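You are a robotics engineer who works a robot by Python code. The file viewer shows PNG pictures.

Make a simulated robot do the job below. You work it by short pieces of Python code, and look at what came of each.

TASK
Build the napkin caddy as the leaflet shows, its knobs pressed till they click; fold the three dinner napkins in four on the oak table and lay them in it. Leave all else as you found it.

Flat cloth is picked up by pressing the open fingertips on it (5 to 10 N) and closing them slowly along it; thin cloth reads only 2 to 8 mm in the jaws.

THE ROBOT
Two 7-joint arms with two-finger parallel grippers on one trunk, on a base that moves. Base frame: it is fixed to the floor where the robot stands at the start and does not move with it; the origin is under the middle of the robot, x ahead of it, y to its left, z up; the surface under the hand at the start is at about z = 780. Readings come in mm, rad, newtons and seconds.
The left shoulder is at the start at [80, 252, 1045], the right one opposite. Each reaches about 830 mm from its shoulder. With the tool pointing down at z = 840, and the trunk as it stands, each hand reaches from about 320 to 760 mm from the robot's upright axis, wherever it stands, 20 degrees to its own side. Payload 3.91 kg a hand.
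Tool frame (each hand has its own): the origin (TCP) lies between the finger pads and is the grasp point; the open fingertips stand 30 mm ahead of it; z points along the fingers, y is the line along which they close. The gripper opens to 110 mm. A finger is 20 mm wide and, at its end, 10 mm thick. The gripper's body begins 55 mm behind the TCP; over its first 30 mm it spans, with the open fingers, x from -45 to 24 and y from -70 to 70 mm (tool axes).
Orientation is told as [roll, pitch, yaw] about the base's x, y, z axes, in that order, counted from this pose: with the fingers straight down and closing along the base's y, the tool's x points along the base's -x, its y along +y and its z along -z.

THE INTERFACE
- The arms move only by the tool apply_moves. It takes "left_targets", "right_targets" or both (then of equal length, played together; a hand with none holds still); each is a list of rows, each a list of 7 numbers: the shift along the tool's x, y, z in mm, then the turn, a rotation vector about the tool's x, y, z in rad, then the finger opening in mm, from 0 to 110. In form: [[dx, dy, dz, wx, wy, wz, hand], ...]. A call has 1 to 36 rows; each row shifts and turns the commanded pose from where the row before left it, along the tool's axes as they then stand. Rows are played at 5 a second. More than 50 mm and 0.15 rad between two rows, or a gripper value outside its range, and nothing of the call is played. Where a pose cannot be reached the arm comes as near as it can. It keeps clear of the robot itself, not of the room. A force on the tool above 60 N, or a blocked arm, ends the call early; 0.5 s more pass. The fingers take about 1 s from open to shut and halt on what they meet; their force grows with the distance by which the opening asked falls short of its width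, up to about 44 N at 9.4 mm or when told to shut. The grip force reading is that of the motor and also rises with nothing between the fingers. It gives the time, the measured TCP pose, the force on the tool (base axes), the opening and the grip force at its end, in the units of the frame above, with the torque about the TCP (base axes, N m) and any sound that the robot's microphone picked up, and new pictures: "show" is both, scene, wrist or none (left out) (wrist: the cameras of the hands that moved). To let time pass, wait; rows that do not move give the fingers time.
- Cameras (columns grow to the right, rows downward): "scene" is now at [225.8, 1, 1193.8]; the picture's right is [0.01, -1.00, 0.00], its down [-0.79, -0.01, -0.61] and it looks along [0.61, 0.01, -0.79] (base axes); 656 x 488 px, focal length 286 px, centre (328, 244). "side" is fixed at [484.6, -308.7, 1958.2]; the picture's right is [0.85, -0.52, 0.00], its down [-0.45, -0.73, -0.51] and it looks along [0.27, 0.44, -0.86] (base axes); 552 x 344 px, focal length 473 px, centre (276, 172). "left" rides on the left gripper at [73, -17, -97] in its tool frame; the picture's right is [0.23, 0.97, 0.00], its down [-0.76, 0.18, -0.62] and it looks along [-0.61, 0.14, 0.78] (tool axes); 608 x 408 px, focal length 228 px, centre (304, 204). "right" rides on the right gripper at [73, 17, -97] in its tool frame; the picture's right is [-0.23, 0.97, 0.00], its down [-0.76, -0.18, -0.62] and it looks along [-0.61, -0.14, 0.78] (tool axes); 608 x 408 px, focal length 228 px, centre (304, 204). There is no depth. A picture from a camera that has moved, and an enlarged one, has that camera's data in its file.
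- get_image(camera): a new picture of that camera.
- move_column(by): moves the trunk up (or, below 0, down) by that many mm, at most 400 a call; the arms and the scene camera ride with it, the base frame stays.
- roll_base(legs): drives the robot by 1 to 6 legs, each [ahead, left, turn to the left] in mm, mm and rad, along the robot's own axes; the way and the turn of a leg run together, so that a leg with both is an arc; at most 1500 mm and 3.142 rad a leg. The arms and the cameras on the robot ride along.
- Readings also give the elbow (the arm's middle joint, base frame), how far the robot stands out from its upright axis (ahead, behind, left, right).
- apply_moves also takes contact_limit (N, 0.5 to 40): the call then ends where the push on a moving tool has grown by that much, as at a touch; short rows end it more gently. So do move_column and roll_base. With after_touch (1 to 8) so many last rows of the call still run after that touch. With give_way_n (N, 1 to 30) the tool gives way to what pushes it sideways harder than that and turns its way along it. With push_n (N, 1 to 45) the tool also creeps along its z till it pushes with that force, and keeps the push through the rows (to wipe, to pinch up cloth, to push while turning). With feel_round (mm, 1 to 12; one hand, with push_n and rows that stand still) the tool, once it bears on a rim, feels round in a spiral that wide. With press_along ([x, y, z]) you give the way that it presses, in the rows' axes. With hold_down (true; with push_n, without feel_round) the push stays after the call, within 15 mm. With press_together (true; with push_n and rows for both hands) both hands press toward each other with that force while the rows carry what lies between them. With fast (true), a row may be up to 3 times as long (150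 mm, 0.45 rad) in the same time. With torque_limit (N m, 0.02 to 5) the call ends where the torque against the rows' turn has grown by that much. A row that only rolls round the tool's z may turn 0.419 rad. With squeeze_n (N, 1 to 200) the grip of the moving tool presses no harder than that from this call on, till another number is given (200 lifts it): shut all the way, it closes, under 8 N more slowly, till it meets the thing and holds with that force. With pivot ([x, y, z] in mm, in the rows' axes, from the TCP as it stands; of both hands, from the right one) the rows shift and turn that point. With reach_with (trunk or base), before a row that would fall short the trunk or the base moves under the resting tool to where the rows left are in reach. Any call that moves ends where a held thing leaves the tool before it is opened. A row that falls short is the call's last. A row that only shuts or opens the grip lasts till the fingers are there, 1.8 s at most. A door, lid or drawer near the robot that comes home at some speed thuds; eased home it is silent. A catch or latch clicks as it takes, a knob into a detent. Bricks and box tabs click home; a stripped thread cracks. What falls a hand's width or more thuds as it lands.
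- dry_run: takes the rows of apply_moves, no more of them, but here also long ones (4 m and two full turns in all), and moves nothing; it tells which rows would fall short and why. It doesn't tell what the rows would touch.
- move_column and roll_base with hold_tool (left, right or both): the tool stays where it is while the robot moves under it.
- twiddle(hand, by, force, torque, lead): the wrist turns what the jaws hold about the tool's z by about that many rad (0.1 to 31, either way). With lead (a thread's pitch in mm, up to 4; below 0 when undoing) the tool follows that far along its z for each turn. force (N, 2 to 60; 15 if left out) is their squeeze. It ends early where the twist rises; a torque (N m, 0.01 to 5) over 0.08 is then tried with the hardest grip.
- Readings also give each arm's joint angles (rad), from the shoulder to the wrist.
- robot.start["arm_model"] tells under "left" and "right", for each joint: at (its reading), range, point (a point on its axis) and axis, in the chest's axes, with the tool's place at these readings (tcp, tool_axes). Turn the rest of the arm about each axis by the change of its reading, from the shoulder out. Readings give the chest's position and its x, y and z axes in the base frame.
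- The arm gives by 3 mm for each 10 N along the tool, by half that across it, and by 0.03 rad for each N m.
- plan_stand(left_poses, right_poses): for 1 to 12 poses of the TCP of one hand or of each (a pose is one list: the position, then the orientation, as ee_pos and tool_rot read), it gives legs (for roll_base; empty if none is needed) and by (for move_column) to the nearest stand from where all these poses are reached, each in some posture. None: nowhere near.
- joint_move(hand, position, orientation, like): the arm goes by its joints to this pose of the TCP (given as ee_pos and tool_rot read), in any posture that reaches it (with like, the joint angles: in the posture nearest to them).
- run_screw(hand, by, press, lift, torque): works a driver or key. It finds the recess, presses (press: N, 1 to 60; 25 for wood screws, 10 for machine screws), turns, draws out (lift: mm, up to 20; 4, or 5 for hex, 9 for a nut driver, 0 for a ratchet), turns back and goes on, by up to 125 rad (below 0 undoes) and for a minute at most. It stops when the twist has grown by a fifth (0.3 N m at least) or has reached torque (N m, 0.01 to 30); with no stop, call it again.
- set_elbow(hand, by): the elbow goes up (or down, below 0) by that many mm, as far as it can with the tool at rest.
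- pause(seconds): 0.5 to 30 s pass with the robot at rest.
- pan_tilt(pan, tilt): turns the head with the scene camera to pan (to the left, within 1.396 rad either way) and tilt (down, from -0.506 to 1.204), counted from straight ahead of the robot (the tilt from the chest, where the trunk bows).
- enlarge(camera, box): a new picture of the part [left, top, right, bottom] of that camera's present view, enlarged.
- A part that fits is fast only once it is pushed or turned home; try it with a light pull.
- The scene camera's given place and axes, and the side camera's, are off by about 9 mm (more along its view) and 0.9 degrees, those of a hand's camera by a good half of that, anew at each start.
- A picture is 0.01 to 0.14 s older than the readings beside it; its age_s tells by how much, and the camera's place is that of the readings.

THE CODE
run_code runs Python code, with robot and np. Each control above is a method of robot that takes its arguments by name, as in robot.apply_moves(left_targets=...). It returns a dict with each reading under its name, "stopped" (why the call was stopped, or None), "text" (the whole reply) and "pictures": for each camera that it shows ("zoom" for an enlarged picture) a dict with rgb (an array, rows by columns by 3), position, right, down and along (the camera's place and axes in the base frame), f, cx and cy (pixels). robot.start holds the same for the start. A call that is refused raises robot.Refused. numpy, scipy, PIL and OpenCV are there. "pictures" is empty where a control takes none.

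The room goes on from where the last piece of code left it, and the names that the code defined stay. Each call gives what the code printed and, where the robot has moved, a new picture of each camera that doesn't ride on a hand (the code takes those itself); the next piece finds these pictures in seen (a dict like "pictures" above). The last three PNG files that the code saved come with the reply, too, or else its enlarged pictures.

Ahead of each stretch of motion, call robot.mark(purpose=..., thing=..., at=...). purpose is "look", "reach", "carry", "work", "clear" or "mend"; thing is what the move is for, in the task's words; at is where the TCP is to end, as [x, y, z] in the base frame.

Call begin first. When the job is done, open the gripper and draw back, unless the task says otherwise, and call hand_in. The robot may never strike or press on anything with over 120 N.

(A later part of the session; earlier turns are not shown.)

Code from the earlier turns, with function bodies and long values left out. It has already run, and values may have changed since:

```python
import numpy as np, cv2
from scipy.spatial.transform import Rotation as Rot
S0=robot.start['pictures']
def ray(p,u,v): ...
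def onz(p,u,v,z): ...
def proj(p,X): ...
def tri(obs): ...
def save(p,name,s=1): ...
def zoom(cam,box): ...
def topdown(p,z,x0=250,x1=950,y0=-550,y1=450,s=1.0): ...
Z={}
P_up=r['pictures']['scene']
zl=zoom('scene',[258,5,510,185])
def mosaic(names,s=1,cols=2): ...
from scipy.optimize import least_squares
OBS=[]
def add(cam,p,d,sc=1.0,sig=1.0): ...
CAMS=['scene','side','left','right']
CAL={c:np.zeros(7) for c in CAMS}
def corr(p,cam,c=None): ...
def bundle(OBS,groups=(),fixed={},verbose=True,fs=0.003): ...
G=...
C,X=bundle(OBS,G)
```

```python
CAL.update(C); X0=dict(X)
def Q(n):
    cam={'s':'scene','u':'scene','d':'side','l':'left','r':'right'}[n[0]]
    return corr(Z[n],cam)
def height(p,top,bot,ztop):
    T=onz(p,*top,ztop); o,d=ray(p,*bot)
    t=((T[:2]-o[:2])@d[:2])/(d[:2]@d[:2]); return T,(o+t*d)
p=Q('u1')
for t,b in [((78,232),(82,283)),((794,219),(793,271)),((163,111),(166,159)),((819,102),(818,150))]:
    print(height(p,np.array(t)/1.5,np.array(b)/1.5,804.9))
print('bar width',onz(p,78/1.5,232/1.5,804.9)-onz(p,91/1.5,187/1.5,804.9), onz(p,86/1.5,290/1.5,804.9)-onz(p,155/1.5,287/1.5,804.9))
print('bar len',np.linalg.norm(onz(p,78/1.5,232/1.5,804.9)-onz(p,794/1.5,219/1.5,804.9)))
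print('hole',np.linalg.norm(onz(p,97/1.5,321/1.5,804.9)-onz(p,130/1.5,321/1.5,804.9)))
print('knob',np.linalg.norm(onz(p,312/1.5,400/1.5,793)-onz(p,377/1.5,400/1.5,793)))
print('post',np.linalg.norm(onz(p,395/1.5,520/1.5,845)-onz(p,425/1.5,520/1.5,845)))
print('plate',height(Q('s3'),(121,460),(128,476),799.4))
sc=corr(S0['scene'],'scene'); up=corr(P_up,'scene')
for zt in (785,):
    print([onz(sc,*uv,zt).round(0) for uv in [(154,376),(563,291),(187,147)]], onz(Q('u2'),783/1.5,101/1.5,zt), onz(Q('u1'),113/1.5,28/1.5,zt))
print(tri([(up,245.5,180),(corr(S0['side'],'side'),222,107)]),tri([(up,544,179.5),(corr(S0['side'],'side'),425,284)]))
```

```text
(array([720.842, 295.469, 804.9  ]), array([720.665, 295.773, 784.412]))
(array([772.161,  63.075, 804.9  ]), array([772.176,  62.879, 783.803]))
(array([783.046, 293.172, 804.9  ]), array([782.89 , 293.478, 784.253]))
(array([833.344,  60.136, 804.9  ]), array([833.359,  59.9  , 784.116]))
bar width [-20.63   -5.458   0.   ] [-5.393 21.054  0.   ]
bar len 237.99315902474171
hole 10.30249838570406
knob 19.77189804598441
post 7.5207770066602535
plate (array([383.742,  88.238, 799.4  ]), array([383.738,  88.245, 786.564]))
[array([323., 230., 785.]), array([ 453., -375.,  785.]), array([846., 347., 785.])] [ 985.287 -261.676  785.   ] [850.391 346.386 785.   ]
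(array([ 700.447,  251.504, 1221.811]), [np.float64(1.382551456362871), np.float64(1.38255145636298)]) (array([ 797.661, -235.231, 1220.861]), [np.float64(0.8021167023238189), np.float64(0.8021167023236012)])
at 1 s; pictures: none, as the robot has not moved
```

```python
ZT=784.5
p=Q('s4')
e=[onz(p,u-656,v-488,804.9) for u,v in [(1168,803),(1214,797),(962,494),(996,494)]]
print(np.array(e)); 
for a,b in((0,2),(1,3)): d=e[b]-e[a]; print(np.degrees(np.arctan2(d[1],d[0])))
sd=corr(S0['side'],'side')
TA=np.radians(12.15); U=np.array([np.cos(TA),np.sin(TA),0]); V=np.array([-np.sin(TA),np.cos(TA),0])
def uv(P): return np.array([P[0]*U[0]+P[1]*U[1],P[0]*V[0]+P[1]*V[1],P[2]])
def xy(u,v,z): return U*u+V*v+np.array([0,0,z])
print('shelf back',uv(onz(sd,495,208,1221)),'front',uv(onz(sd,425,284,1221)))
for n in X0: print(n,uv(X0[n]).round(0))
print([uv(np.array(P)).round() for P in [(323,230,785),(453,-375,785),(850,346,785),(985,-262,785)]])
d=np.radians
L=[[757,182,820,0,0,d(102.4)],[502,111.5,900,0,0,d(17.5)],[502,111.5,830,0,0,d(17.5)],[818.5,179,820,0,0,d(102.2)],[818.5,179,900,0,0,d(102.2)],[634,42.5,850,0,0,d(107.5)],[586,238,820,0,0,d(15.7)],[433,-21,850,0,0,d(107.5)],[433,-21,900,0,0,d(107.5)],[401,80,870,0,0,d(17)]]
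R=[[641,-273,820,0,0,d(15)],[566,-90,830,0,0,d(17.5)],[844,-111,820,0,0,d(0)],[844,-111,920,0,0,d(0)],[465,-122,870,0,0,d(0)]]
print(robot.plan_stand(left_poses=L,right_poses=R)['text'])
print(robot.plan_stand(left_poses=L)['text'])
print(robot.plan_stand(right_poses=R)['text'])
```

```text
[[ 524.846 -291.861  804.9  ]
 [ 528.126 -312.368  804.9  ]
 [ 729.285 -258.536  804.9  ]
 [ 729.402 -276.461  804.9  ]]
9.258195142860387
10.114928430521388
shelf back [ 925.208 -401.641 1221.   ] front [ 730.796 -397.239 1221.   ]
B1l [778. 124. 805.]
B1r [779. -87. 805.]
B2n [ 464. -408.  805.]
CFL [630.  27. 799.]
CFR [ 652. -208.  799.]
CNL [394.   5. 799.]
CNR [ 416. -230.  799.]
K1 [713.  43. 804.]
K2 [ 730. -103.  804.]
K3 [ 640. -274.  804.]
K4 [ 802. -286.  804.]
PFL [619.  13. 854.]
PFR [ 639. -197.  854.]
PNL [409.  -6. 854.]
PNR [ 429. -217.  854.]
W1f [728. 116. 805.]
W1n [518. 103. 805.]
W2l [838. 108. 805.]
W2r [ 838. -103.  805.]
[array([364., 157., 785.]), array([ 364., -462.,  785.]), array([904., 159., 785.]), array([ 908., -463.,  785.])]
legs: None
by: None
legs: [[75.0, 375.0, 0.0], [0.0, 0.0, -1.047]]
by: 0.0
legs: [[75.0, 0.0, 0.0], [0.0, 0.0, 1.047]]
by: -200.0
at 1 s; pictures: scene, side
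```

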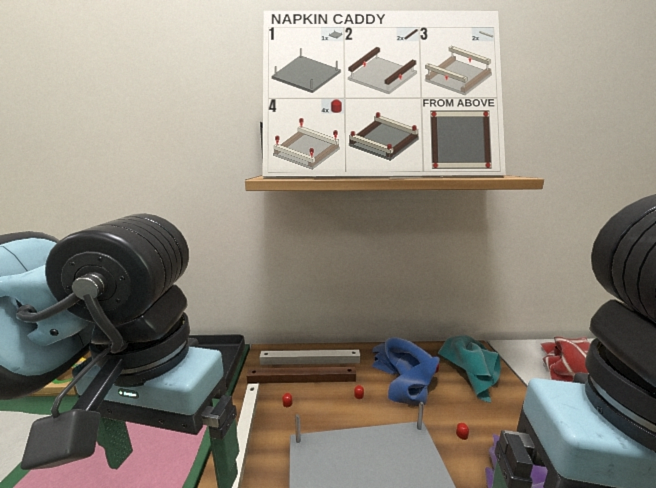

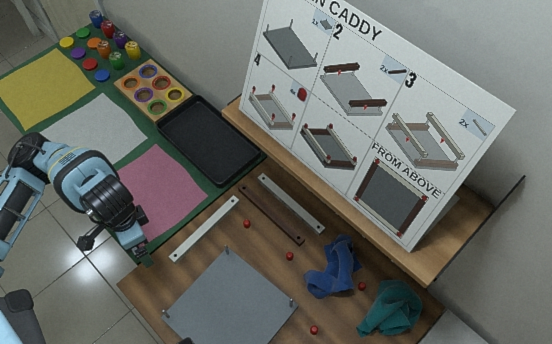

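```python
AM=robot.start['arm_model']
R0=np.diag([-1.,1,-1])
def rotm(rpy): return Rot.from_euler('xyz',rpy).as_matrix()@R0
def torpy(R): return Rot.from_matrix(R@R0.T).as_euler('xyz')
def rod(a,t):
    K=np.array([[0,-a[2],a[1]],[a[2],0,-a[0]],[-a[1],a[0],0]]); return np.eye(3)+np.sin(t)*K+(1-np.cos(t))*K@K
def fkc(h,q,full=False):
    m=AM[h]; R=np.eye(3); t=np.zeros(3); pts=[];axs=[]
    for i in range(7):
        a=np.array(m['axis'][i]);a=a/np.linalg.norm(a); p=np.array(m['point'][i])
        pts.append(R@p+t); axs.append(R@a)
        Ri=rod(a,q[i]-m['at'][i]); t=R@(p-Ri@p)+t; R=R@Ri
    P=R@np.array(m['tcp'])+t; T=R@np.array(m['tool_axes']).T
    return (P,T,np.array(pts),np.array(axs)) if full else (P,T)
ST=dict(robot.start)
def chest(st=None):
    st=st or ST; return np.array(st['chest position']),np.array(st['chest axes']).T
def fk(h,q,ch=None):
    c,A=ch or chest(); P,T,pts,_=fkc(h,q,True); return c+A@P,A@T,pts@A.T+c
for h in('left','right'):
    P,T,pts=fk(h,ST[h+'_joint angles']); print(P,torpy(T),pts.round(0))
def ik(h,P,R,q0,ch=None,it=60):
    c,A=ch or chest(); Pc=A.T@(np.array(P)-c); Rc=A.T@R
    lo,hi=np.array(AM[h]['range']).T; q=np.clip(np.array(q0,float),lo+.02,hi-.02)
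    for k in range(it):
        p,T,pts,ax=fkc(h,q,True)
        e=np.r_[(Pc-p)/200,Rot.from_matrix(Rc@T.T).as_rotvec()]
        if np.abs(e).max()<1e-3: break
        J=np.vstack([np.cross(ax,p-pts).T/200,ax.T])
        if np.linalg.norm(e)>0.4: e=e*0.4/np.linalg.norm(e)
        act=np.ones(7,bool)
        for _ in range(3):
            Ja=J*act; dq=Ja.T@np.linalg.solve(Ja@Ja.T+0.003*np.eye(6),e)
            bad=act&((q+dq>hi-.02)|(q+dq<lo+.02))
            if not bad.any(): break
            act&=~bad
        q=np.clip(q+dq,lo+.02,hi-.02)
    p,T=fkc(h,q)
    return q,np.linalg.norm(Pc-p),np.linalg.norm(Rot.from_matrix(Rc@T.T).as_rotvec())
def chest_at(x,y,hd,dz=0,pitch=0.5806,cx=60.):
    Rz=Rot.from_euler('z',hd).as_matrix()
    return np.array([x,y,1055.7+dz])+Rz@[cx,0,0], Rz@Rot.from_euler('y',pitch).as_matrix()
def test(h,poses,ch):
    q=ST[h+'_joint angles']
    for p in poses:
        q1,ep,er=ik(h,p[:3],rotm(p[3:]),q,ch); print(h,np.round(p,2),q1.round(2),round(ep,1),round(er,3),fk(h,q1,ch)[2][3].round())
for (u,v) in [(60,-100),(90,-100)]:
    b=xy(u,v,0); ch=chest_at(b[0],b[1],TA); print(u,v); test('left',L,ch); test('right',R,ch)
```

```text
[426.896 215.785 986.391] [-0.005 -0.009 -0.002] [[  80.  182. 1045.]
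 [  80.  252. 1045.]
 [ 147.  326. 1044.]
 [ 323.  481. 1054.]
 [ 374.  403. 1097.]
 [ 425.  217. 1176.]
 [ 426.  216. 1121.]]
[ 408.756 -137.162 1012.371] [0.002 0.006 0.004] [[  80. -182. 1045.]
 [  80. -252. 1045.]
 [ 164. -306. 1046.]
 [ 373. -411. 1063.]
 [ 405. -326. 1113.]
 [ 410. -138. 1202.]
 [ 410. -137. 1147.]]
60 -100
left [757.   182.   820.     0.     0.     1.79] [ 2.04 -0.01 -1.32  0.43 -1.85  1.53 -1.15] 9.5 0.045 [ 432.  217. 1017.]
left [502.   111.5  900.     0.     0.     0.31] [ 2.03  0.52 -1.29  1.96 -1.59  1.82 -1.63] 0.0 0.0 [ 367.  379. 1016.]
left [502.   111.5  830.     0.     0.     0.31] [ 1.9   0.54 -1.36  1.96 -1.74  1.73 -1.66] 0.0 0.0 [358. 381. 977.]
left [818.5  179.   820.     0.     0.     1.78] [ 1.98  0.14 -1.26  0.76 -1.98  1.41 -0.98] 54.6 0.247 [421. 264. 997.]
left [818.5  179.   900.     0.     0.     1.78] [ 2.14  0.11 -1.35  0.68 -1.83  1.48 -1.01] 50.4 0.236 [ 427.  255. 1047.]
left [634.    42.5  850.     0.     0.     1.88] [ 2.02  0.14 -1.38  1.28 -1.75  1.7  -0.36] 0.0 0.0 [ 422.  264. 1007.]
left [586.   238.   820.     0.     0.     0.27] [ 1.89  0.65 -1.3   1.6  -1.77  1.69 -2.17] 0.0 0.0 [332. 411. 980.]
left [433.   -21.   850.     0.     0.     1.88] [ 2.02  0.21 -1.47  2.04 -1.65  1.69  0.35] 0.0 0.0 [ 415.  285. 1004.]
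left [433.   -21.   900.     0.     0.     1.88] [ 2.15  0.2  -1.42  2.03 -1.51  1.7   0.36] 0.2 0.0 [ 418.  284. 1048.]
left [401.   80.  870.    0.    0.    0.3] [ 1.97  0.53 -1.34  2.31 -1.59  1.78 -1.3 ] 0.0 0.0 [363. 380. 998.]
right [ 641.   -273.    820.      0.      0.      0.26] [ 1.77  0.95 -1.18  1.84 -1.76  1.7  -2.36] 0.0 0.0 [ 461. -522.  975.]
right [566.   -90.   830.     0.     0.     0.31] [ 1.87  0.52 -1.3   1.89 -1.77  1.76 -1.92] 0.0 0.0 [ 524. -391.  968.]
right [ 844. -111.  820.    0.    0.    0.] [ 2.03  0.09 -1.25  0.42 -1.91  1.51 -2.62] 16.2 0.076 [ 534. -247. 1015.]
right [ 844. -111.  920.    0.    0.    0.] [ 2.22  0.02 -1.31  0.26 -1.81  1.63 -2.7 ] 15.3 0.073 [ 528. -225. 1075.]
right [ 465. -122.  870.    0.    0.    0.] [ 1.93  0.6  -1.28  2.28 -1.61  1.81 -1.28] 0.1 0.0 [ 521. -417.  988.]
90 -100
left [757.   182.   820.     0.     0.     1.79] [ 2.02  0.08 -1.33  0.63 -1.83  1.6  -1.03] 0.0 0.0 [ 456.  252. 1009.]
left [502.   111.5  900.     0.     0.     0.31] [ 2.03  0.54 -1.29  2.06 -1.56  1.81 -1.54] 0.1 0.0 [ 392.  390. 1016.]
left [502.   111.5  830.     0.     0.     0.31] [ 1.9   0.56 -1.37  2.07 -1.73  1.73 -1.57] 0.0 0.0 [383. 393. 976.]
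left [818.5  179.   820.     0.     0.     1.78] [ 2.07 -0.06 -1.41  0.34 -1.78  1.43 -1.18] 25.1 0.118 [ 464.  205. 1022.]
left [818.5  179.   900.     0.     0.     1.78] [ 2.1   0.14 -1.26  0.78 -1.9   1.58 -0.97] 39.0 0.184 [ 454.  270. 1037.]
left [634.    42.5  850.     0.     0.     1.88] [ 2.01  0.19 -1.39  1.43 -1.73  1.71 -0.26] 0.0 0.0 [ 447.  285. 1004.]
left [586.   238.   820.     0.     0.     0.27] [ 1.87  0.71 -1.3   1.74 -1.76  1.69 -2.09] 0.0 0.0 [347. 430. 978.]
left [433.   -21.   850.     0.     0.     1.88] [ 2.03  0.19 -1.49  2.12 -1.64  1.69  0.45] 0.0 0.0 [ 447.  286. 1007.]
left [433.   -21.   900.     0.     0.     1.88] [ 2.16  0.19 -1.43  2.11 -1.49  1.68  0.46] 0.0 0.0 [ 449.  285. 1053.]
left [401.   80.  870.    0.    0.    0.3] [ 1.98  0.52 -1.35  2.4  -1.58  1.77 -1.19] 0.0 0.0 [396. 383. 999.]
right [ 641.   -273.    820.      0.      0.      0.26] [ 1.74  1.02 -1.17  1.96 -1.75  1.7  -2.3 ] 0.0 0.0 [ 476. -532.  977.]
right [566.   -90.   830.     0.     0.     0.31] [ 1.86  0.55 -1.31  2.   -1.76  1.77 -1.83] 0.0 0.0 [ 550. -393.  965.]
right [ 844. -111.  820.    0.    0.    0.] [ 2.04  0.08 -1.29  0.4  -1.86  1.58 -2.63] 0.1 0.0 [ 562. -237. 1017.]
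right [ 844. -111.  920.    0.    0.    0.] [ 2.21  0.04 -1.28  0.32 -1.83  1.72 -2.67] 0.2 0.001 [ 559. -225. 1073.]
right [ 465. -122.  870.    0.    0.    0.] [ 1.93  0.6  -1.29  2.38 -1.59  1.81 -1.18] 0.0 0.0 [ 551. -410.  988.]
at 1 s; pictures: none, as the robot has not moved
```

```python
robot.mark(purpose="look",thing="caddy parts",at=[427,216,986])
r=robot.pan_tilt(pan=0.0,tilt=1.1)
P_dn=r['pictures']['scene']; print({k:v for k,v in P_dn.items() if k!='rgb'})
save(topdown(corr(P_dn,'scene'),0,x0=-150,x1=700,y0=-700,y1=500,s=0.8),'a.png')
```

```text
{'position': array([ 212.5,   -0. , 1180.2]), 'right': array([-0., -1.,  0.]), 'down': array([-0.891,  0.   , -0.455]), 'along': array([ 0.455,  0.   , -0.891]), 'f': 285.5, 'cx': 328.0, 'cy': 244.0, 'age_s': 0.045}
at 3 s; pictures: scene, side, a.png
```

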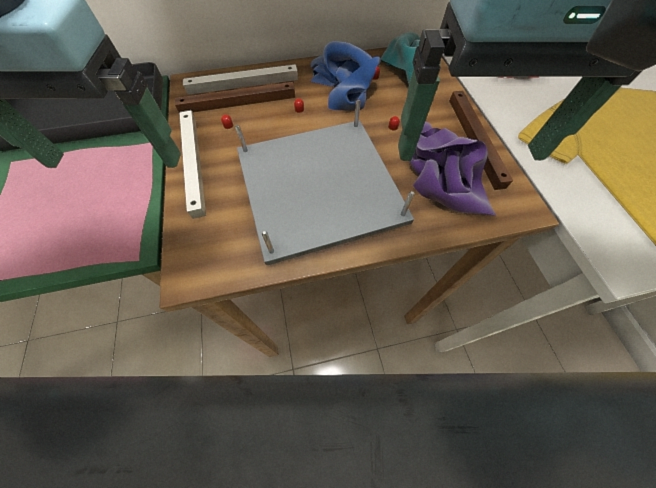

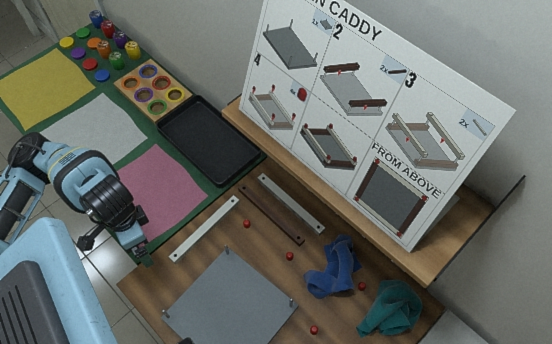

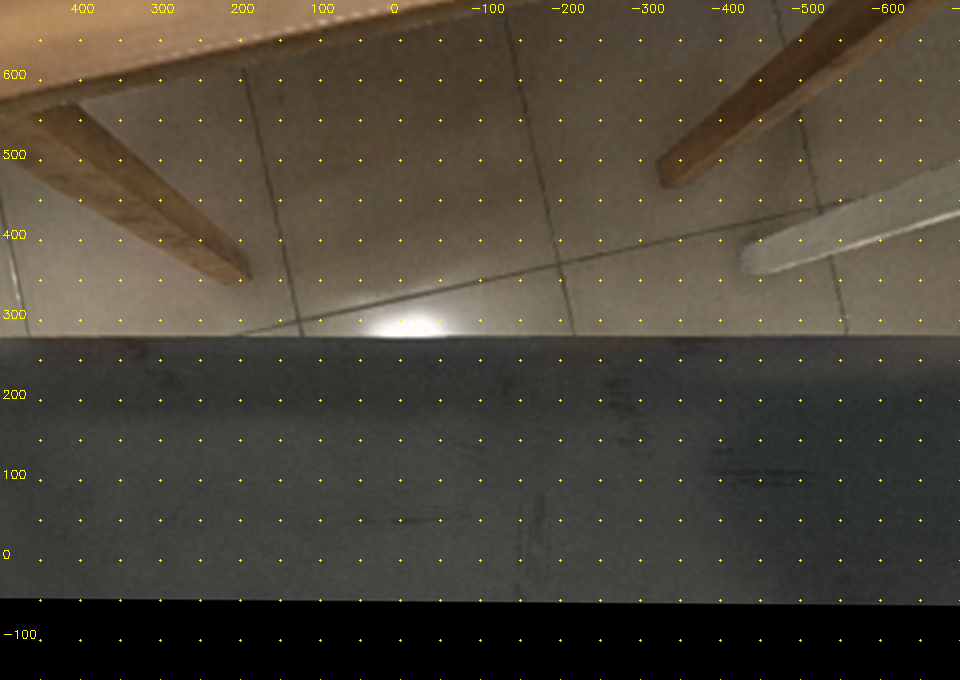

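```python
Z['s5']=zoom('scene',[385,80,535,220]); save(Z['s5'],'a.png',1.5)
b=xy(145,-135,0); print(b); ch=chest_at(b[0],b[1],TA); test('left',L,ch); test('right',R,ch)
```

```text
[ 170.166 -101.458    0.   ]
left [757.   182.   820.     0.     0.     1.79] [ 1.96  0.37 -1.33  1.17 -1.8   1.66 -0.8 ] 0.0 0.0 [481. 319. 990.]
left [502.   111.5  900.     0.     0.     0.31] [ 2.01  0.67 -1.26  2.3  -1.5   1.81 -1.43] 0.0 0.0 [ 423.  400. 1015.]
left [502.   111.5  830.     0.     0.     0.31] [ 1.87  0.69 -1.36  2.31 -1.72  1.74 -1.47] 0.0 0.0 [412. 403. 974.]
left [818.5  179.   820.     0.     0.     1.78] [ 2.02  0.11 -1.33  0.63 -1.83  1.6  -1.07] 0.0 0.0 [ 515.  238. 1009.]
left [818.5  179.   900.     0.     0.     1.78] [ 2.15  0.1  -1.32  0.62 -1.77  1.71 -1.07] 0.0 0.0 [ 518.  237. 1052.]
left [634.    42.5  850.     0.     0.     1.88] [ 1.99  0.34 -1.39  1.75 -1.7   1.72 -0.1 ] 0.0 0.0 [487. 311. 999.]
left [586.   238.   820.     0.     0.     0.27] [ 1.83  0.89 -1.27  1.98 -1.74  1.69 -2.04] 0.0 0.0 [358. 444. 980.]
left [433.   -21.   850.     0.     0.     1.88] [ 2.04  0.24 -1.51  2.35 -1.62  1.67  0.63] 0.0 0.0 [ 503.  278. 1010.]
left [433.   -21.   900.     0.     0.     1.88] [ 2.2   0.24 -1.44  2.34 -1.44  1.64  0.64] 0.0 0.0 [ 505.  278. 1064.]
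left [401.   80.  870.    0.    0.    0.3] [ 2.11  0.51 -1.48  2.35 -1.36  1.7  -1.2 ] 41.7 0.192 [ 461.  359. 1035.]
right [ 641.   -273.    820.      0.      0.      0.26] [ 1.72  1.03 -1.18  2.18 -1.74  1.71 -2.1 ] 0.2 0.0 [ 532. -560.  974.]
right [566.   -90.   830.     0.     0.     0.31] [ 1.86  0.47 -1.36  2.14 -1.75  1.77 -1.61] 0.0 0.0 [ 617. -389.  963.]
right [ 844. -111.  820.    0.    0.    0.] [ 1.96  0.29 -1.29  1.01 -1.84  1.66 -2.25] 0.0 0.0 [ 628. -331.  991.]
right [ 844. -111.  920.    0.    0.    0.] [ 2.12  0.28 -1.25  0.99 -1.77  1.81 -2.25] 0.1 0.0 [ 632. -326. 1043.]
right [ 465. -122.  870.    0.    0.    0.] [ 1.97  0.43 -1.35  2.47 -1.57  1.79 -0.91] 0.0 0.0 [ 625. -377.  994.]
at 3 s; pictures: a.png
```

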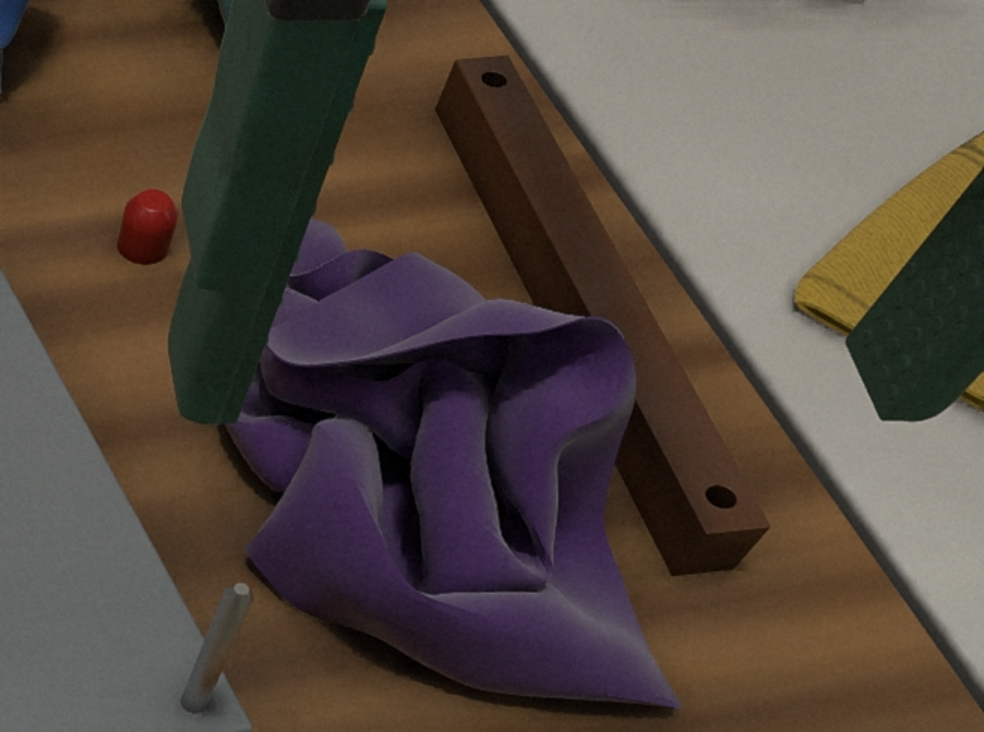

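```python
p=Q('s5'); print(onz(p,494.5/1.5,79.5/1.5,804.9),onz(p,721.5/1.5,497/1.5,804.9))
X0['B2f']=onz(p,494.5/1.5,79.5/1.5,804.9); X0['B2n']=onz(p,721.5/1.5,497/1.5,804.9)
def upd(r):
    global ST
    for k,v in r.items():
        if k not in('pictures','text'): ST[k]=v
    return r
def brief(r,hs=('left','right')):
    print('t',r.get('t'),'stopped:',r['stopped'])
    for h in hs:
        if h+'_ee_pos' in r: print(h,r[h+'_ee_pos'],r[h+'_tool_rot'],'F',r[h+'_contact_force'],'T',r[h+'_ft_torque'],'w',r[h+'_grip_width'],'gf',r[h+'_gripper_force'],'q',np.round(r[h+'_joint angles'],2))
    known=('stopped','text','t','pictures','trunk travel left (down, up)','robot x, y, heading','stands out','chest position','chest axes','head pan, tilt')
    ex={k:v for k,v in r.items() if k not in known and not any(k==h+'_'+s for h in('left','right') for s in('ee_pos','tool_rot','contact_force','ft_torque','grip_width','gripper_force','joint angles','elbow'))}
    if ex: print(ex)
def leg_to(x,y,hd):
    bx,by,bh=ST['robot x, y, heading']; dh=hd-bh
    d=Rot.from_euler('z',-bh).apply([x-bx,y-by,0])[:2]
    # arc: body-frame way so that the chord is d
    if abs(dh)>1e-4:
        M=np.array([[np.sin(dh),-(1-np.cos(dh))],[1-np.cos(dh),np.sin(dh)]])/dh; d=np.linalg.solve(M,d)
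    return [float(d[0]),float(d[1]),float(dh)]
lg=leg_to(b[0],b[1],TA); print(lg)
robot.mark(purpose="reach",thing="brown bars",at=[539,200,986])
r=upd(robot.roll_base(legs=[lg])); print(r['text'])
```

```text
[ 749.686 -273.866  804.9  ] [ 540.173 -300.554  804.9  ]
[156.02115999539856, -117.55381655721013, 0.21405750411731106]
t: 4.9
left_ee_pos: [540.4, 201.2, 986.2]
left_tool_rot: [-0.005, -0.009, 0.211]
left_contact_force: [0.0, -0.1, 0.1]
left_ft_torque: [0.01, -0.01, -0.01]
left_grip_width: 110.2
left_gripper_force: 0.1
left_joint angles: [2.133, 0.836, -1.11, 2.1, -1.353, 1.953, -1.841]
left_elbow: [382.1, 438.9, 1052.9]
right_ee_pos: [597.5, -147.8, 1012.0]
right_tool_rot: [0.002, 0.009, 0.216]
right_contact_force: [0.2, -0.2, -0.1]
right_ft_torque: [0.01, 0.02, 0.0]
right_grip_width: 110.2
right_gripper_force: 0.1
right_joint angles: [2.166, 0.574, -1.066, 2.053, -1.297, 2.012, -1.6]
right_elbow: [619.8, -421.9, 1064.2]
trunk travel left (down, up): [-307.0, 208.0]
robot x, y, heading: [169.5, -98.0, 0.215]
stands out: [480.0, 310.0, 550.0, 480.0]
chest position: [230.5, -86.5, 1055.8]
chest axes: [[0.8171, 0.1764, -0.5488], [-0.2109, 0.9775, 0.0002], [0.5365, 0.1156, 0.8359]]
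head pan, tilt: [0.0, 1.1]
at 5 s; pictures: scene, side
```

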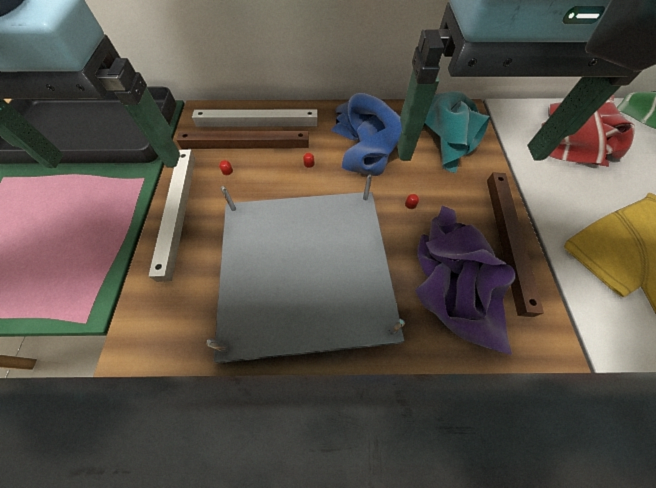

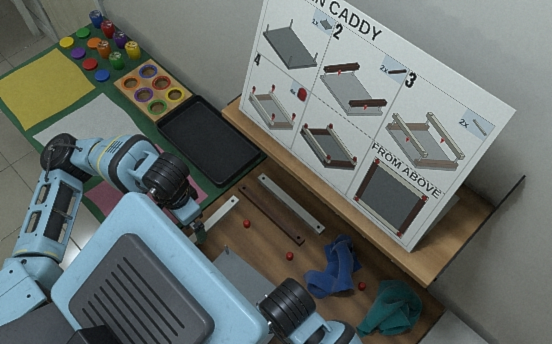

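```python
def img(cam): return robot.get_image(camera=cam)['pictures'][cam]
def patch(cam,P,base=None,half=None):
    base=base or img(cam); c=proj(corr(base,cam),P); H,W=base['rgb'].shape[:2]
    hw=half or W/12; hh=hw*H/W
    u=float(np.clip(c[0],hw,W-hw)); v=float(np.clip(c[1],hh,H-hh))
    return zoom(cam,[int(round(u-hw)),int(round(v-hh)),int(round(u+hw)),int(round(v+hh))])
def sheet(items,name='a.png',R=50,s=2,cols=6):
    # items: (label,cam,pic,P); crop centred on the predicted point
    T=[];info=[]
    for lab,cam,p,P in items:
        c=proj(corr(p,cam),P)
        M=np.array([[s,0,R*s-(c[0]-0.5)*s],[0,s,R*s-(c[1]-0.5)*s]])
        t=cv2.warpAffine(p['rgb'],M,(2*R*s,2*R*s),flags=cv2.INTER_CUBIC)
        t=np.clip(255*(t/255.)**0.75,0,255).astype(np.uint8)
        for a,b in(((-R*s,0),(-14,0)),((14,0),(R*s,0)),((0,-R*s),(0,-14)),((0,14),(0,R*s))): cv2.line(t,(R*s+a[0],R*s+a[1]),(R*s+b[0],R*s+b[1]),(0,255,0),1)
        t[R*s,R*s]=(0,255,0)
        cv2.putText(t,lab,(2,12),0,0.45,(255,255,0),1); T.append(t); info.append((lab,cam,p,c))
    while len(T)%cols: T.append(np.zeros_like(T[0]))
    save(np.vstack([np.hstack(T[i:i+cols]) for i in range(0,len(T),cols)]),name)
    return dict(info=info,R=R,s=s,cols=cols)
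def picks(sh,pts):
    # pts: absolute sheet pixels -> observations
    out=[];n=2*sh['R']*sh['s']
    for (x,y) in pts:
        k=int(y//n)*sh['cols']+int(x//n); lab,cam,p,c=sh['info'][k]
        out.append((cam,p,lab.split()[0],c[0]+(x%n-n/2)/sh['s'],c[1]+(y%n-n/2)/sh['s'],1.0))
    return out
B={c:img(c) for c in('scene','left','right')}
items=[]
for cam,ns in(('scene',['PFL','PFR','PNL','PNR','W1n','W1f','B1l','B1r','W2l','W2r','B2n','B2f']),('left',['PFL','PNL','W1n','W1f','B1l','PNR']),('right',['PFR','PNR','PFL','PNL','B2n','B2f'])):
    for n in ns: items.append((n+' '+cam,cam,patch(cam,X0[n],B[cam]),X0[n]))
sh=sheet(items)
save(B['left'],'b.png');save(B['right'],'c.png')
```

```text
at 5 s; pictures: a.png, b.png, c.png
```

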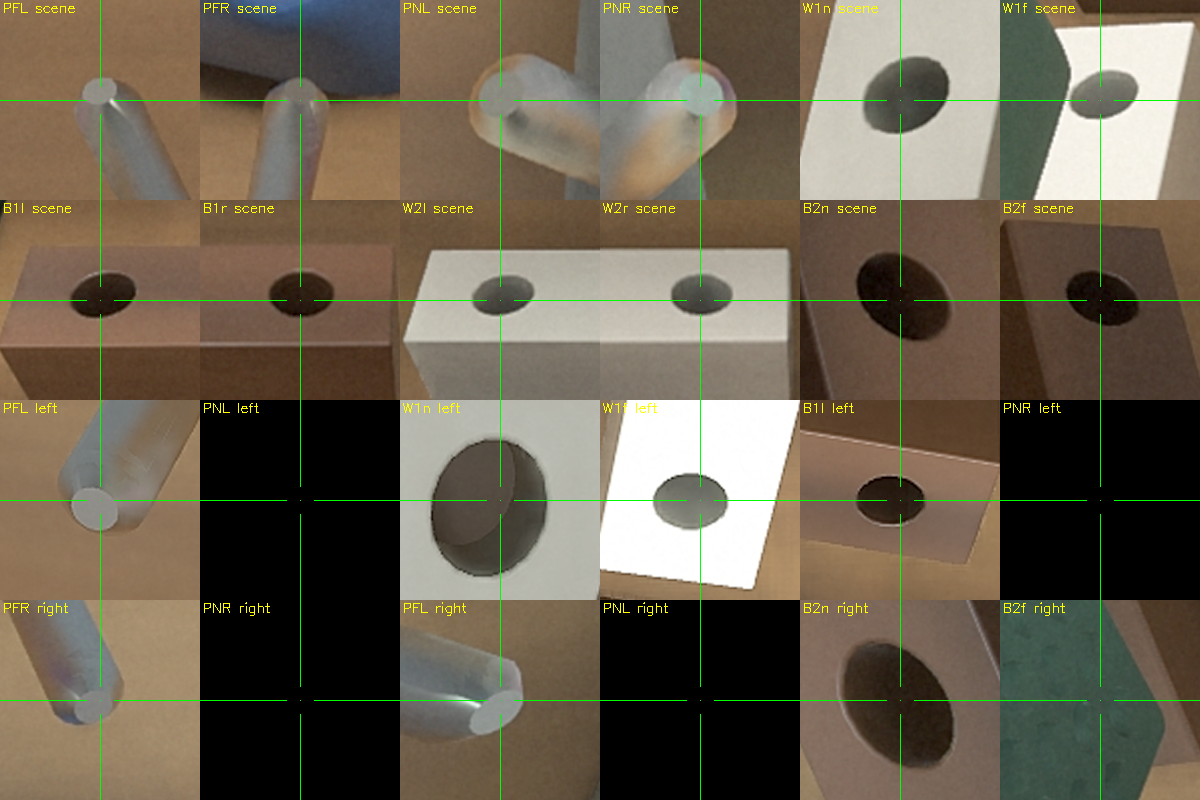

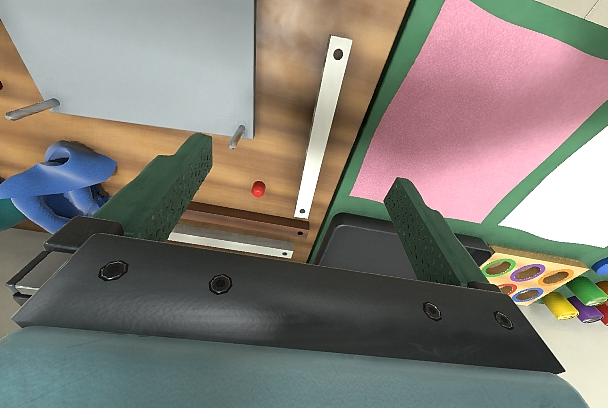

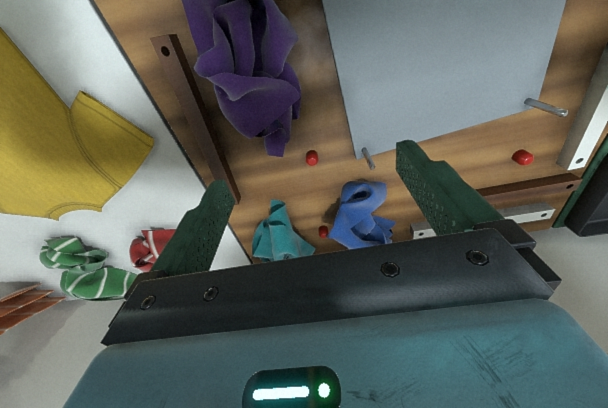

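```python
OBS+=picks(sh,[(99,91),(300,91),(502,95),(704,95),(906,94),(1103,94),(102,294),(301,294),(503,294),(701,294),(903,296),(1102,298),(95,509),(489,507),(690,501),(890,500),(92,707),(495,712),(897,705)])
add('scene',Z['s5'],dict(B2f=(494,79),B2n=(721,496.5)),1.5)
G=[['PFL','PFR','PNL','PNR'],['CFL','CFR','CNL','CNR'],['W1n','W1f','W2l','W2r','B1l','B1r','B2n','B2f'],['K1','K2','K3','K4']]
C,X=bundle(OBS,G); CAL.update(C); X0=dict(X)
for a,b in [('PFL','PFR'),('PNL','PNR'),('PFL','PNL'),('PFR','PNR'),('W1n','W1f'),('W2l','W2r'),('B1l','B1r'),('B2n','B2f')]: print(a,b,np.linalg.norm(X[a]-X[b]).round(1))

from scipy.spatial.transform import Slerp
CMD={h:[np.array(ST[h+'_ee_pos'],float),rotm(ST[h+'_tool_rot']),110.] for h in('left','right')}
def sync(h):
    CMD[h][0]=np.array(ST[h+'_ee_pos'],float); CMD[h][1]=rotm(ST[h+'_tool_rot'])
def down(yaw,lean=0,side=0):
    # fingers down, turned by yaw (deg); lean>0 tips the fingers toward the tool's -x
    return Rot.from_euler('z',np.radians(yaw)).as_matrix()@Rot.from_euler('y',-np.radians(lean)).as_matrix()@Rot.from_euler('x',np.radians(side)).as_matrix()@R0
def path(h,wps,step=40,rstep=0.14,start=None,smooth=0):
    # wps: (P,R or None,grip or None[,step or -rows]); returns absolute poses
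    P,R,g=start or CMD[h]; out=[]
    for w in wps:
        P1=P if w[0] is None else np.array(w[0],float); R1=R if len(w)<2 or w[1] is None else w[1]; g1=g if len(w)<3 or w[2] is None else w[2]
        st=w[3] if len(w)>3 else step
        rv=Rot.from_matrix(R.T@R1).as_rotvec()
        n=max(1,int(np.ceil(np.linalg.norm(rv)/rstep)),int(np.ceil(np.linalg.norm(P1-P)/(st if st>0 else 48))),int(-st) if st<0 else 1)
        for k in range(1,n+1): out.append([P+(P1-P)*k/n,R@Rot.from_rotvec(rv*k/n).as_matrix(),g1])
        P,R,g=P1,R1,g1
    for _ in range(smooth):
        Ps=[(start or CMD[h])[0]]+[o[0] for o in out]
        for k in range(len(out)-1): out[k][0]=0.25*Ps[k]+0.5*Ps[k+1]+0.25*Ps[k+2]
    return out
def rows(h,ps,start=None):
    P,R,g=start or CMD[h]; out=[]
    for P1,R1,g1 in ps:
        out.append([float(x) for x in np.r_[R.T@(P1-P),Rot.from_matrix(R.T@R1).as_rotvec(),g1]]); P,R=P1,R1
    return out
def pad(a,b):
    n=max(len(a),len(b)); return a+[a[-1]]*(n-len(a)), b+[b[-1]]*(n-len(b))
def play(left=None,right=None,dry=False,quiet=False,**kw):
    if left and right: left,right=pad(left,right)
    ps={h:p for h,p in(('left',left),('right',right)) if p}
    if dry:
        r=robot.dry_run(**{h+'_targets':rows(h,p) for h,p in ps.items()}); print(len(next(iter(ps.values()))),'rows',r['text']); return r
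    r=upd(robot.apply_moves(**{h+'_targets':rows(h,p) for h,p in ps.items()},**kw))
    for h,p in ps.items():
        CMD[h]=[p[-1][0].copy(),p[-1][1].copy(),p[-1][2]]
        if r['stopped'] or kw.get('push_n') or kw.get('give_way_n'): sync(h)
    if not quiet: brief(r,tuple(ps))
    return r
def mark(purpose,thing,at): robot.mark(purpose=purpose,thing=thing,at=[float(round(x,1)) for x in at])
def mid(a,b): return (X0[a]+X0[b])/2
def ang(a,b): d=X0[b]-X0[a]; return np.degrees(np.arctan2(d[1],d[0]))
def at(P,z): return np.array([P[0],P[1],z],float)
print(mid('B2n','B2f'),ang('B2n','B2f'),mid('B1l','B1r'),ang('B1r','B1l'),ang('PNL','PFL'),ang('PNR','PFR'))
zp=zoom('scene',[405,165,565,365]); save(zp,'a.png',1.5)
save(topdown(corr(B['right'],'right'),820,x0=500,x1=800,y0=-350,y1=-100,s=3),'b.png')
```

```text
rms 0.5897730797565844
right CFR [-3.171 -0.604]
scene [-0.389 -0.938  5.946] [12.503  5.575  4.523  0.157]
side [-0.516 -2.365 -3.245] [-1.651 -4.938 18.42  -0.519]
left [-1.404 -1.058  7.13 ] [ 2.604  7.906 -7.692  0.884]
right [ 3.232 -0.197 -3.373] [-3.768  0.577  5.942  0.395]
B1l [736.9 287.1 803.6]
B1r [782.5  80.4 803.5]
B2f [ 751.6 -273.3  803.6]
B2n [ 541.8 -300.   803.5]
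CFL [612.2 160.9 797.9]
CFR [683.7 -65.6 797.9]
CNL [385.3  89.3 797.8]
CNR [ 456.9 -136.9  797.9]
K1 [690.6 193.6 802.4]
K2 [738.7  54.4 802.4]
K3 [ 685.7 -132.5  802.4]
K4 [ 847.4 -109.9  802.4]
PFL [604.6 145.  852.9]
PFR [668.6 -57.2 852.9]
PNL [402.7  81.1 852.9]
PNR [ 466.6 -121.1  852.9]
W1f [690.1 268.9 803.6]
W1n [486.6 211.4 803.5]
W2l [799.3 284.6 803.5]
W2r [844.1  77.6 803.6]
PFL PFR 212.1
PNL PNR 212.1
PFL PNL 211.8
PFR PNR 211.8
W1n W1f 211.5
W2l W2r 211.7
B1l B1r 211.7
B2n B2f 211.5
[ 646.683 -286.66   803.538] 7.273720434710126 [759.701 183.735 803.554] 102.42693669908289 17.564719354432775 17.559750023897628
at 5 s; pictures: a.png, b.png
```

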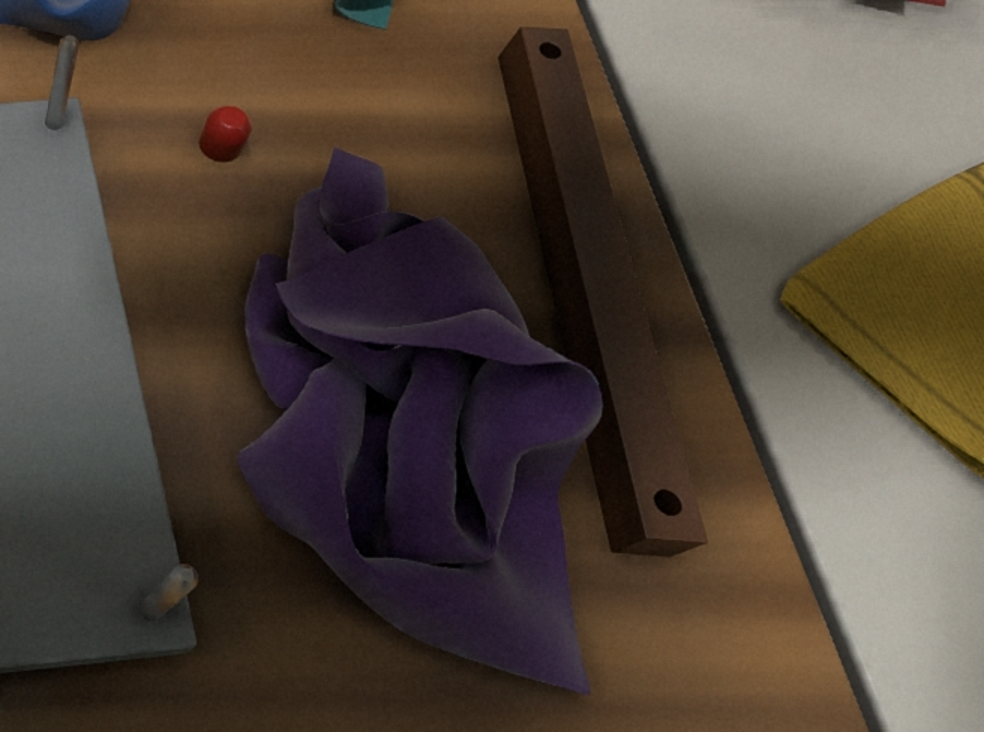

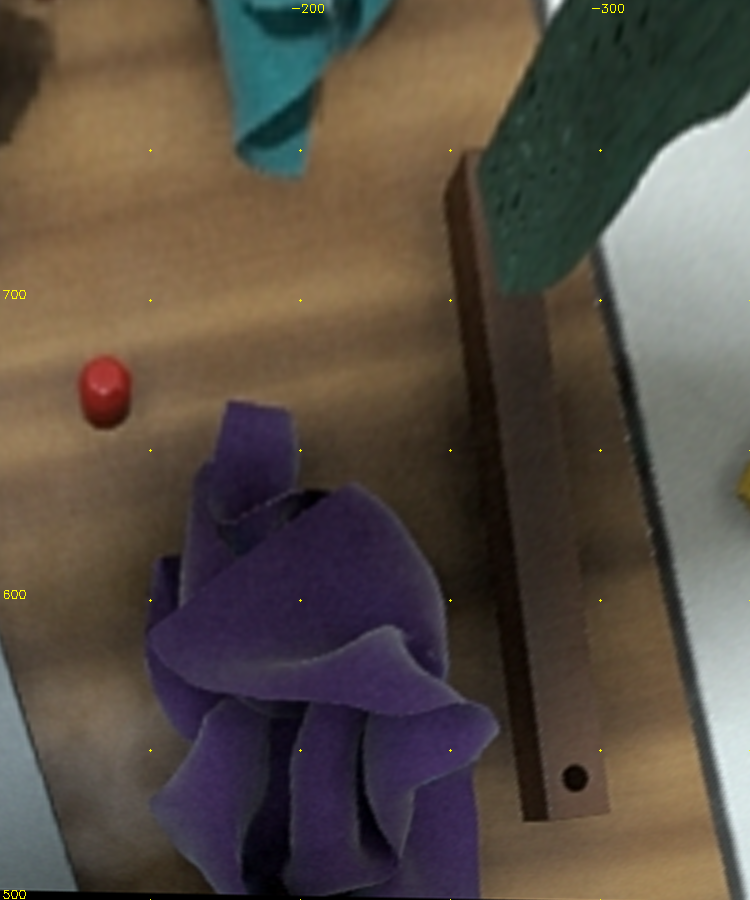

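```python
mL=mid('B1l','B1r'); mR=mid('B2n','B2f')
pl=path('left',[((635,195,905),down(62),46),(at(mL,862),down(102.4),46)],smooth=2)
pr=path('right',[((630,-265,915),down(9),46,-7),(at(mR,862),down(7.3),46,-6)],smooth=2)
play(pl,pr,dry=True)
```

```text
13 rows every row is in reach
at 5 s; pictures: scene, side
```

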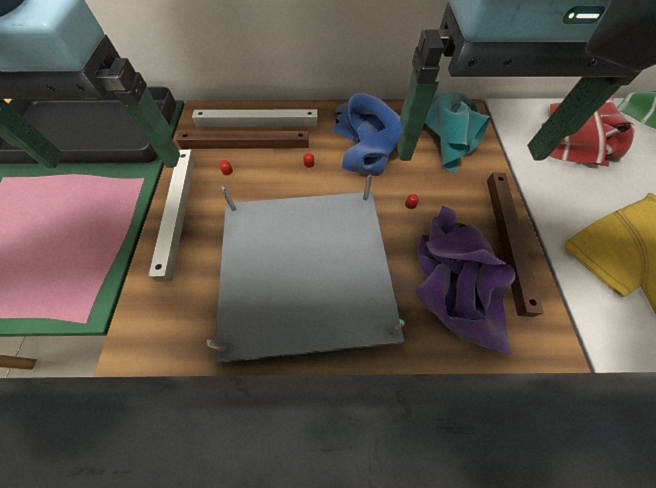

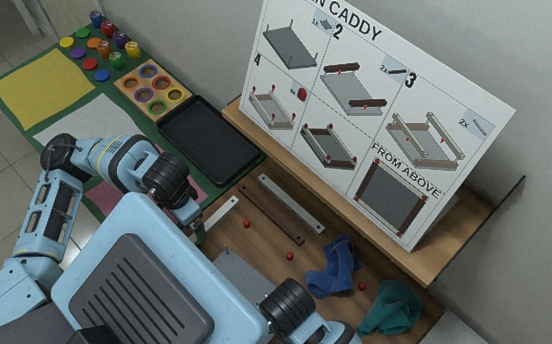

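```python
mark('reach','brown bars',at(mL,862))
r=play(pl,pr)
def overlay(p,cam,pts,s=1.5,col=(0,255,0)):
    im=cv2.resize(p['rgb'],None,fx=s,fy=s,interpolation=cv2.INTER_CUBIC); q=corr(p,cam)
    for P in pts:
        P=np.array(P,float)
        if P.ndim==1:
            c=proj(q,P)*s; cv2.drawMarker(im,(int(c[0]),int(c[1])),col,cv2.MARKER_CROSS,9,1)
        else:
            c=(proj(q,P)*s).astype(np.int32); cv2.polylines(im,[c],False,col,1)
    return im
def tool(h): return np.array(ST[h+'_ee_pos'],float),rotm(ST[h+'_tool_rot'])
def tips(h):
    P,R=tool(h); w=ST[h+'_grip_width']/2
    return [np.array([P+R@[x,s*y,30] for x,y in((-10,w),(10,w),(10,w+10),(-10,w+10),(-10,w))]) for s in(1,-1)]
def barbox(a,b,dz=0):
    c=mid(a,b)+[0,0,dz]; d=X0[b]-X0[a]; d/=np.linalg.norm(d); n=np.array([-d[1],d[0],0])
    return np.array([c+d*119*i+n*10.5*j for i,j in((1,1),(1,-1),(-1,-1),(-1,1),(1,1))])
B={c:img(c) for c in('scene','left','right')}
save(overlay(B['left'],'left',tips('left')+[barbox('B1l','B1r'),barbox('W2l','W2r')]),'a.png')
save(overlay(B['right'],'right',tips('right')+[barbox('B2n','B2f')]),'b.png')
save(overlay(zoom('scene',[160,30,600,300]),'scene',tips('left')+tips('right')+[barbox('B2n','B2f'),barbox('B1l','B1r')],2),'c.png')
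```

```text
t 8.0 stopped: None
left [758.9, 184.2, 861.9] [0.0, 0.002, 1.789] F [-0.5, -0.2, 0.2] T [0.04, -0.07, 0.01] w 46.2 gf 0.0 q [ 2.13  0.39 -1.5   1.18 -1.61  1.62 -0.78]
right [646.8, -287.4, 862.9] [0.0, -0.005, 0.129] F [0.0, 0.1, -0.1] T [-0.03, 0.0, 0.01] w 45.9 gf 0.0 q [ 2.04  1.12 -1.42  2.18 -1.58  1.64 -1.99]
{"left joints allow a turn about the tool's z of": [2.094, -3.665], "right joints allow a turn about the tool's z of": [4.887, -0.873]}
at 8 s; pictures: scene, side, a.png, b.png, c.png
```

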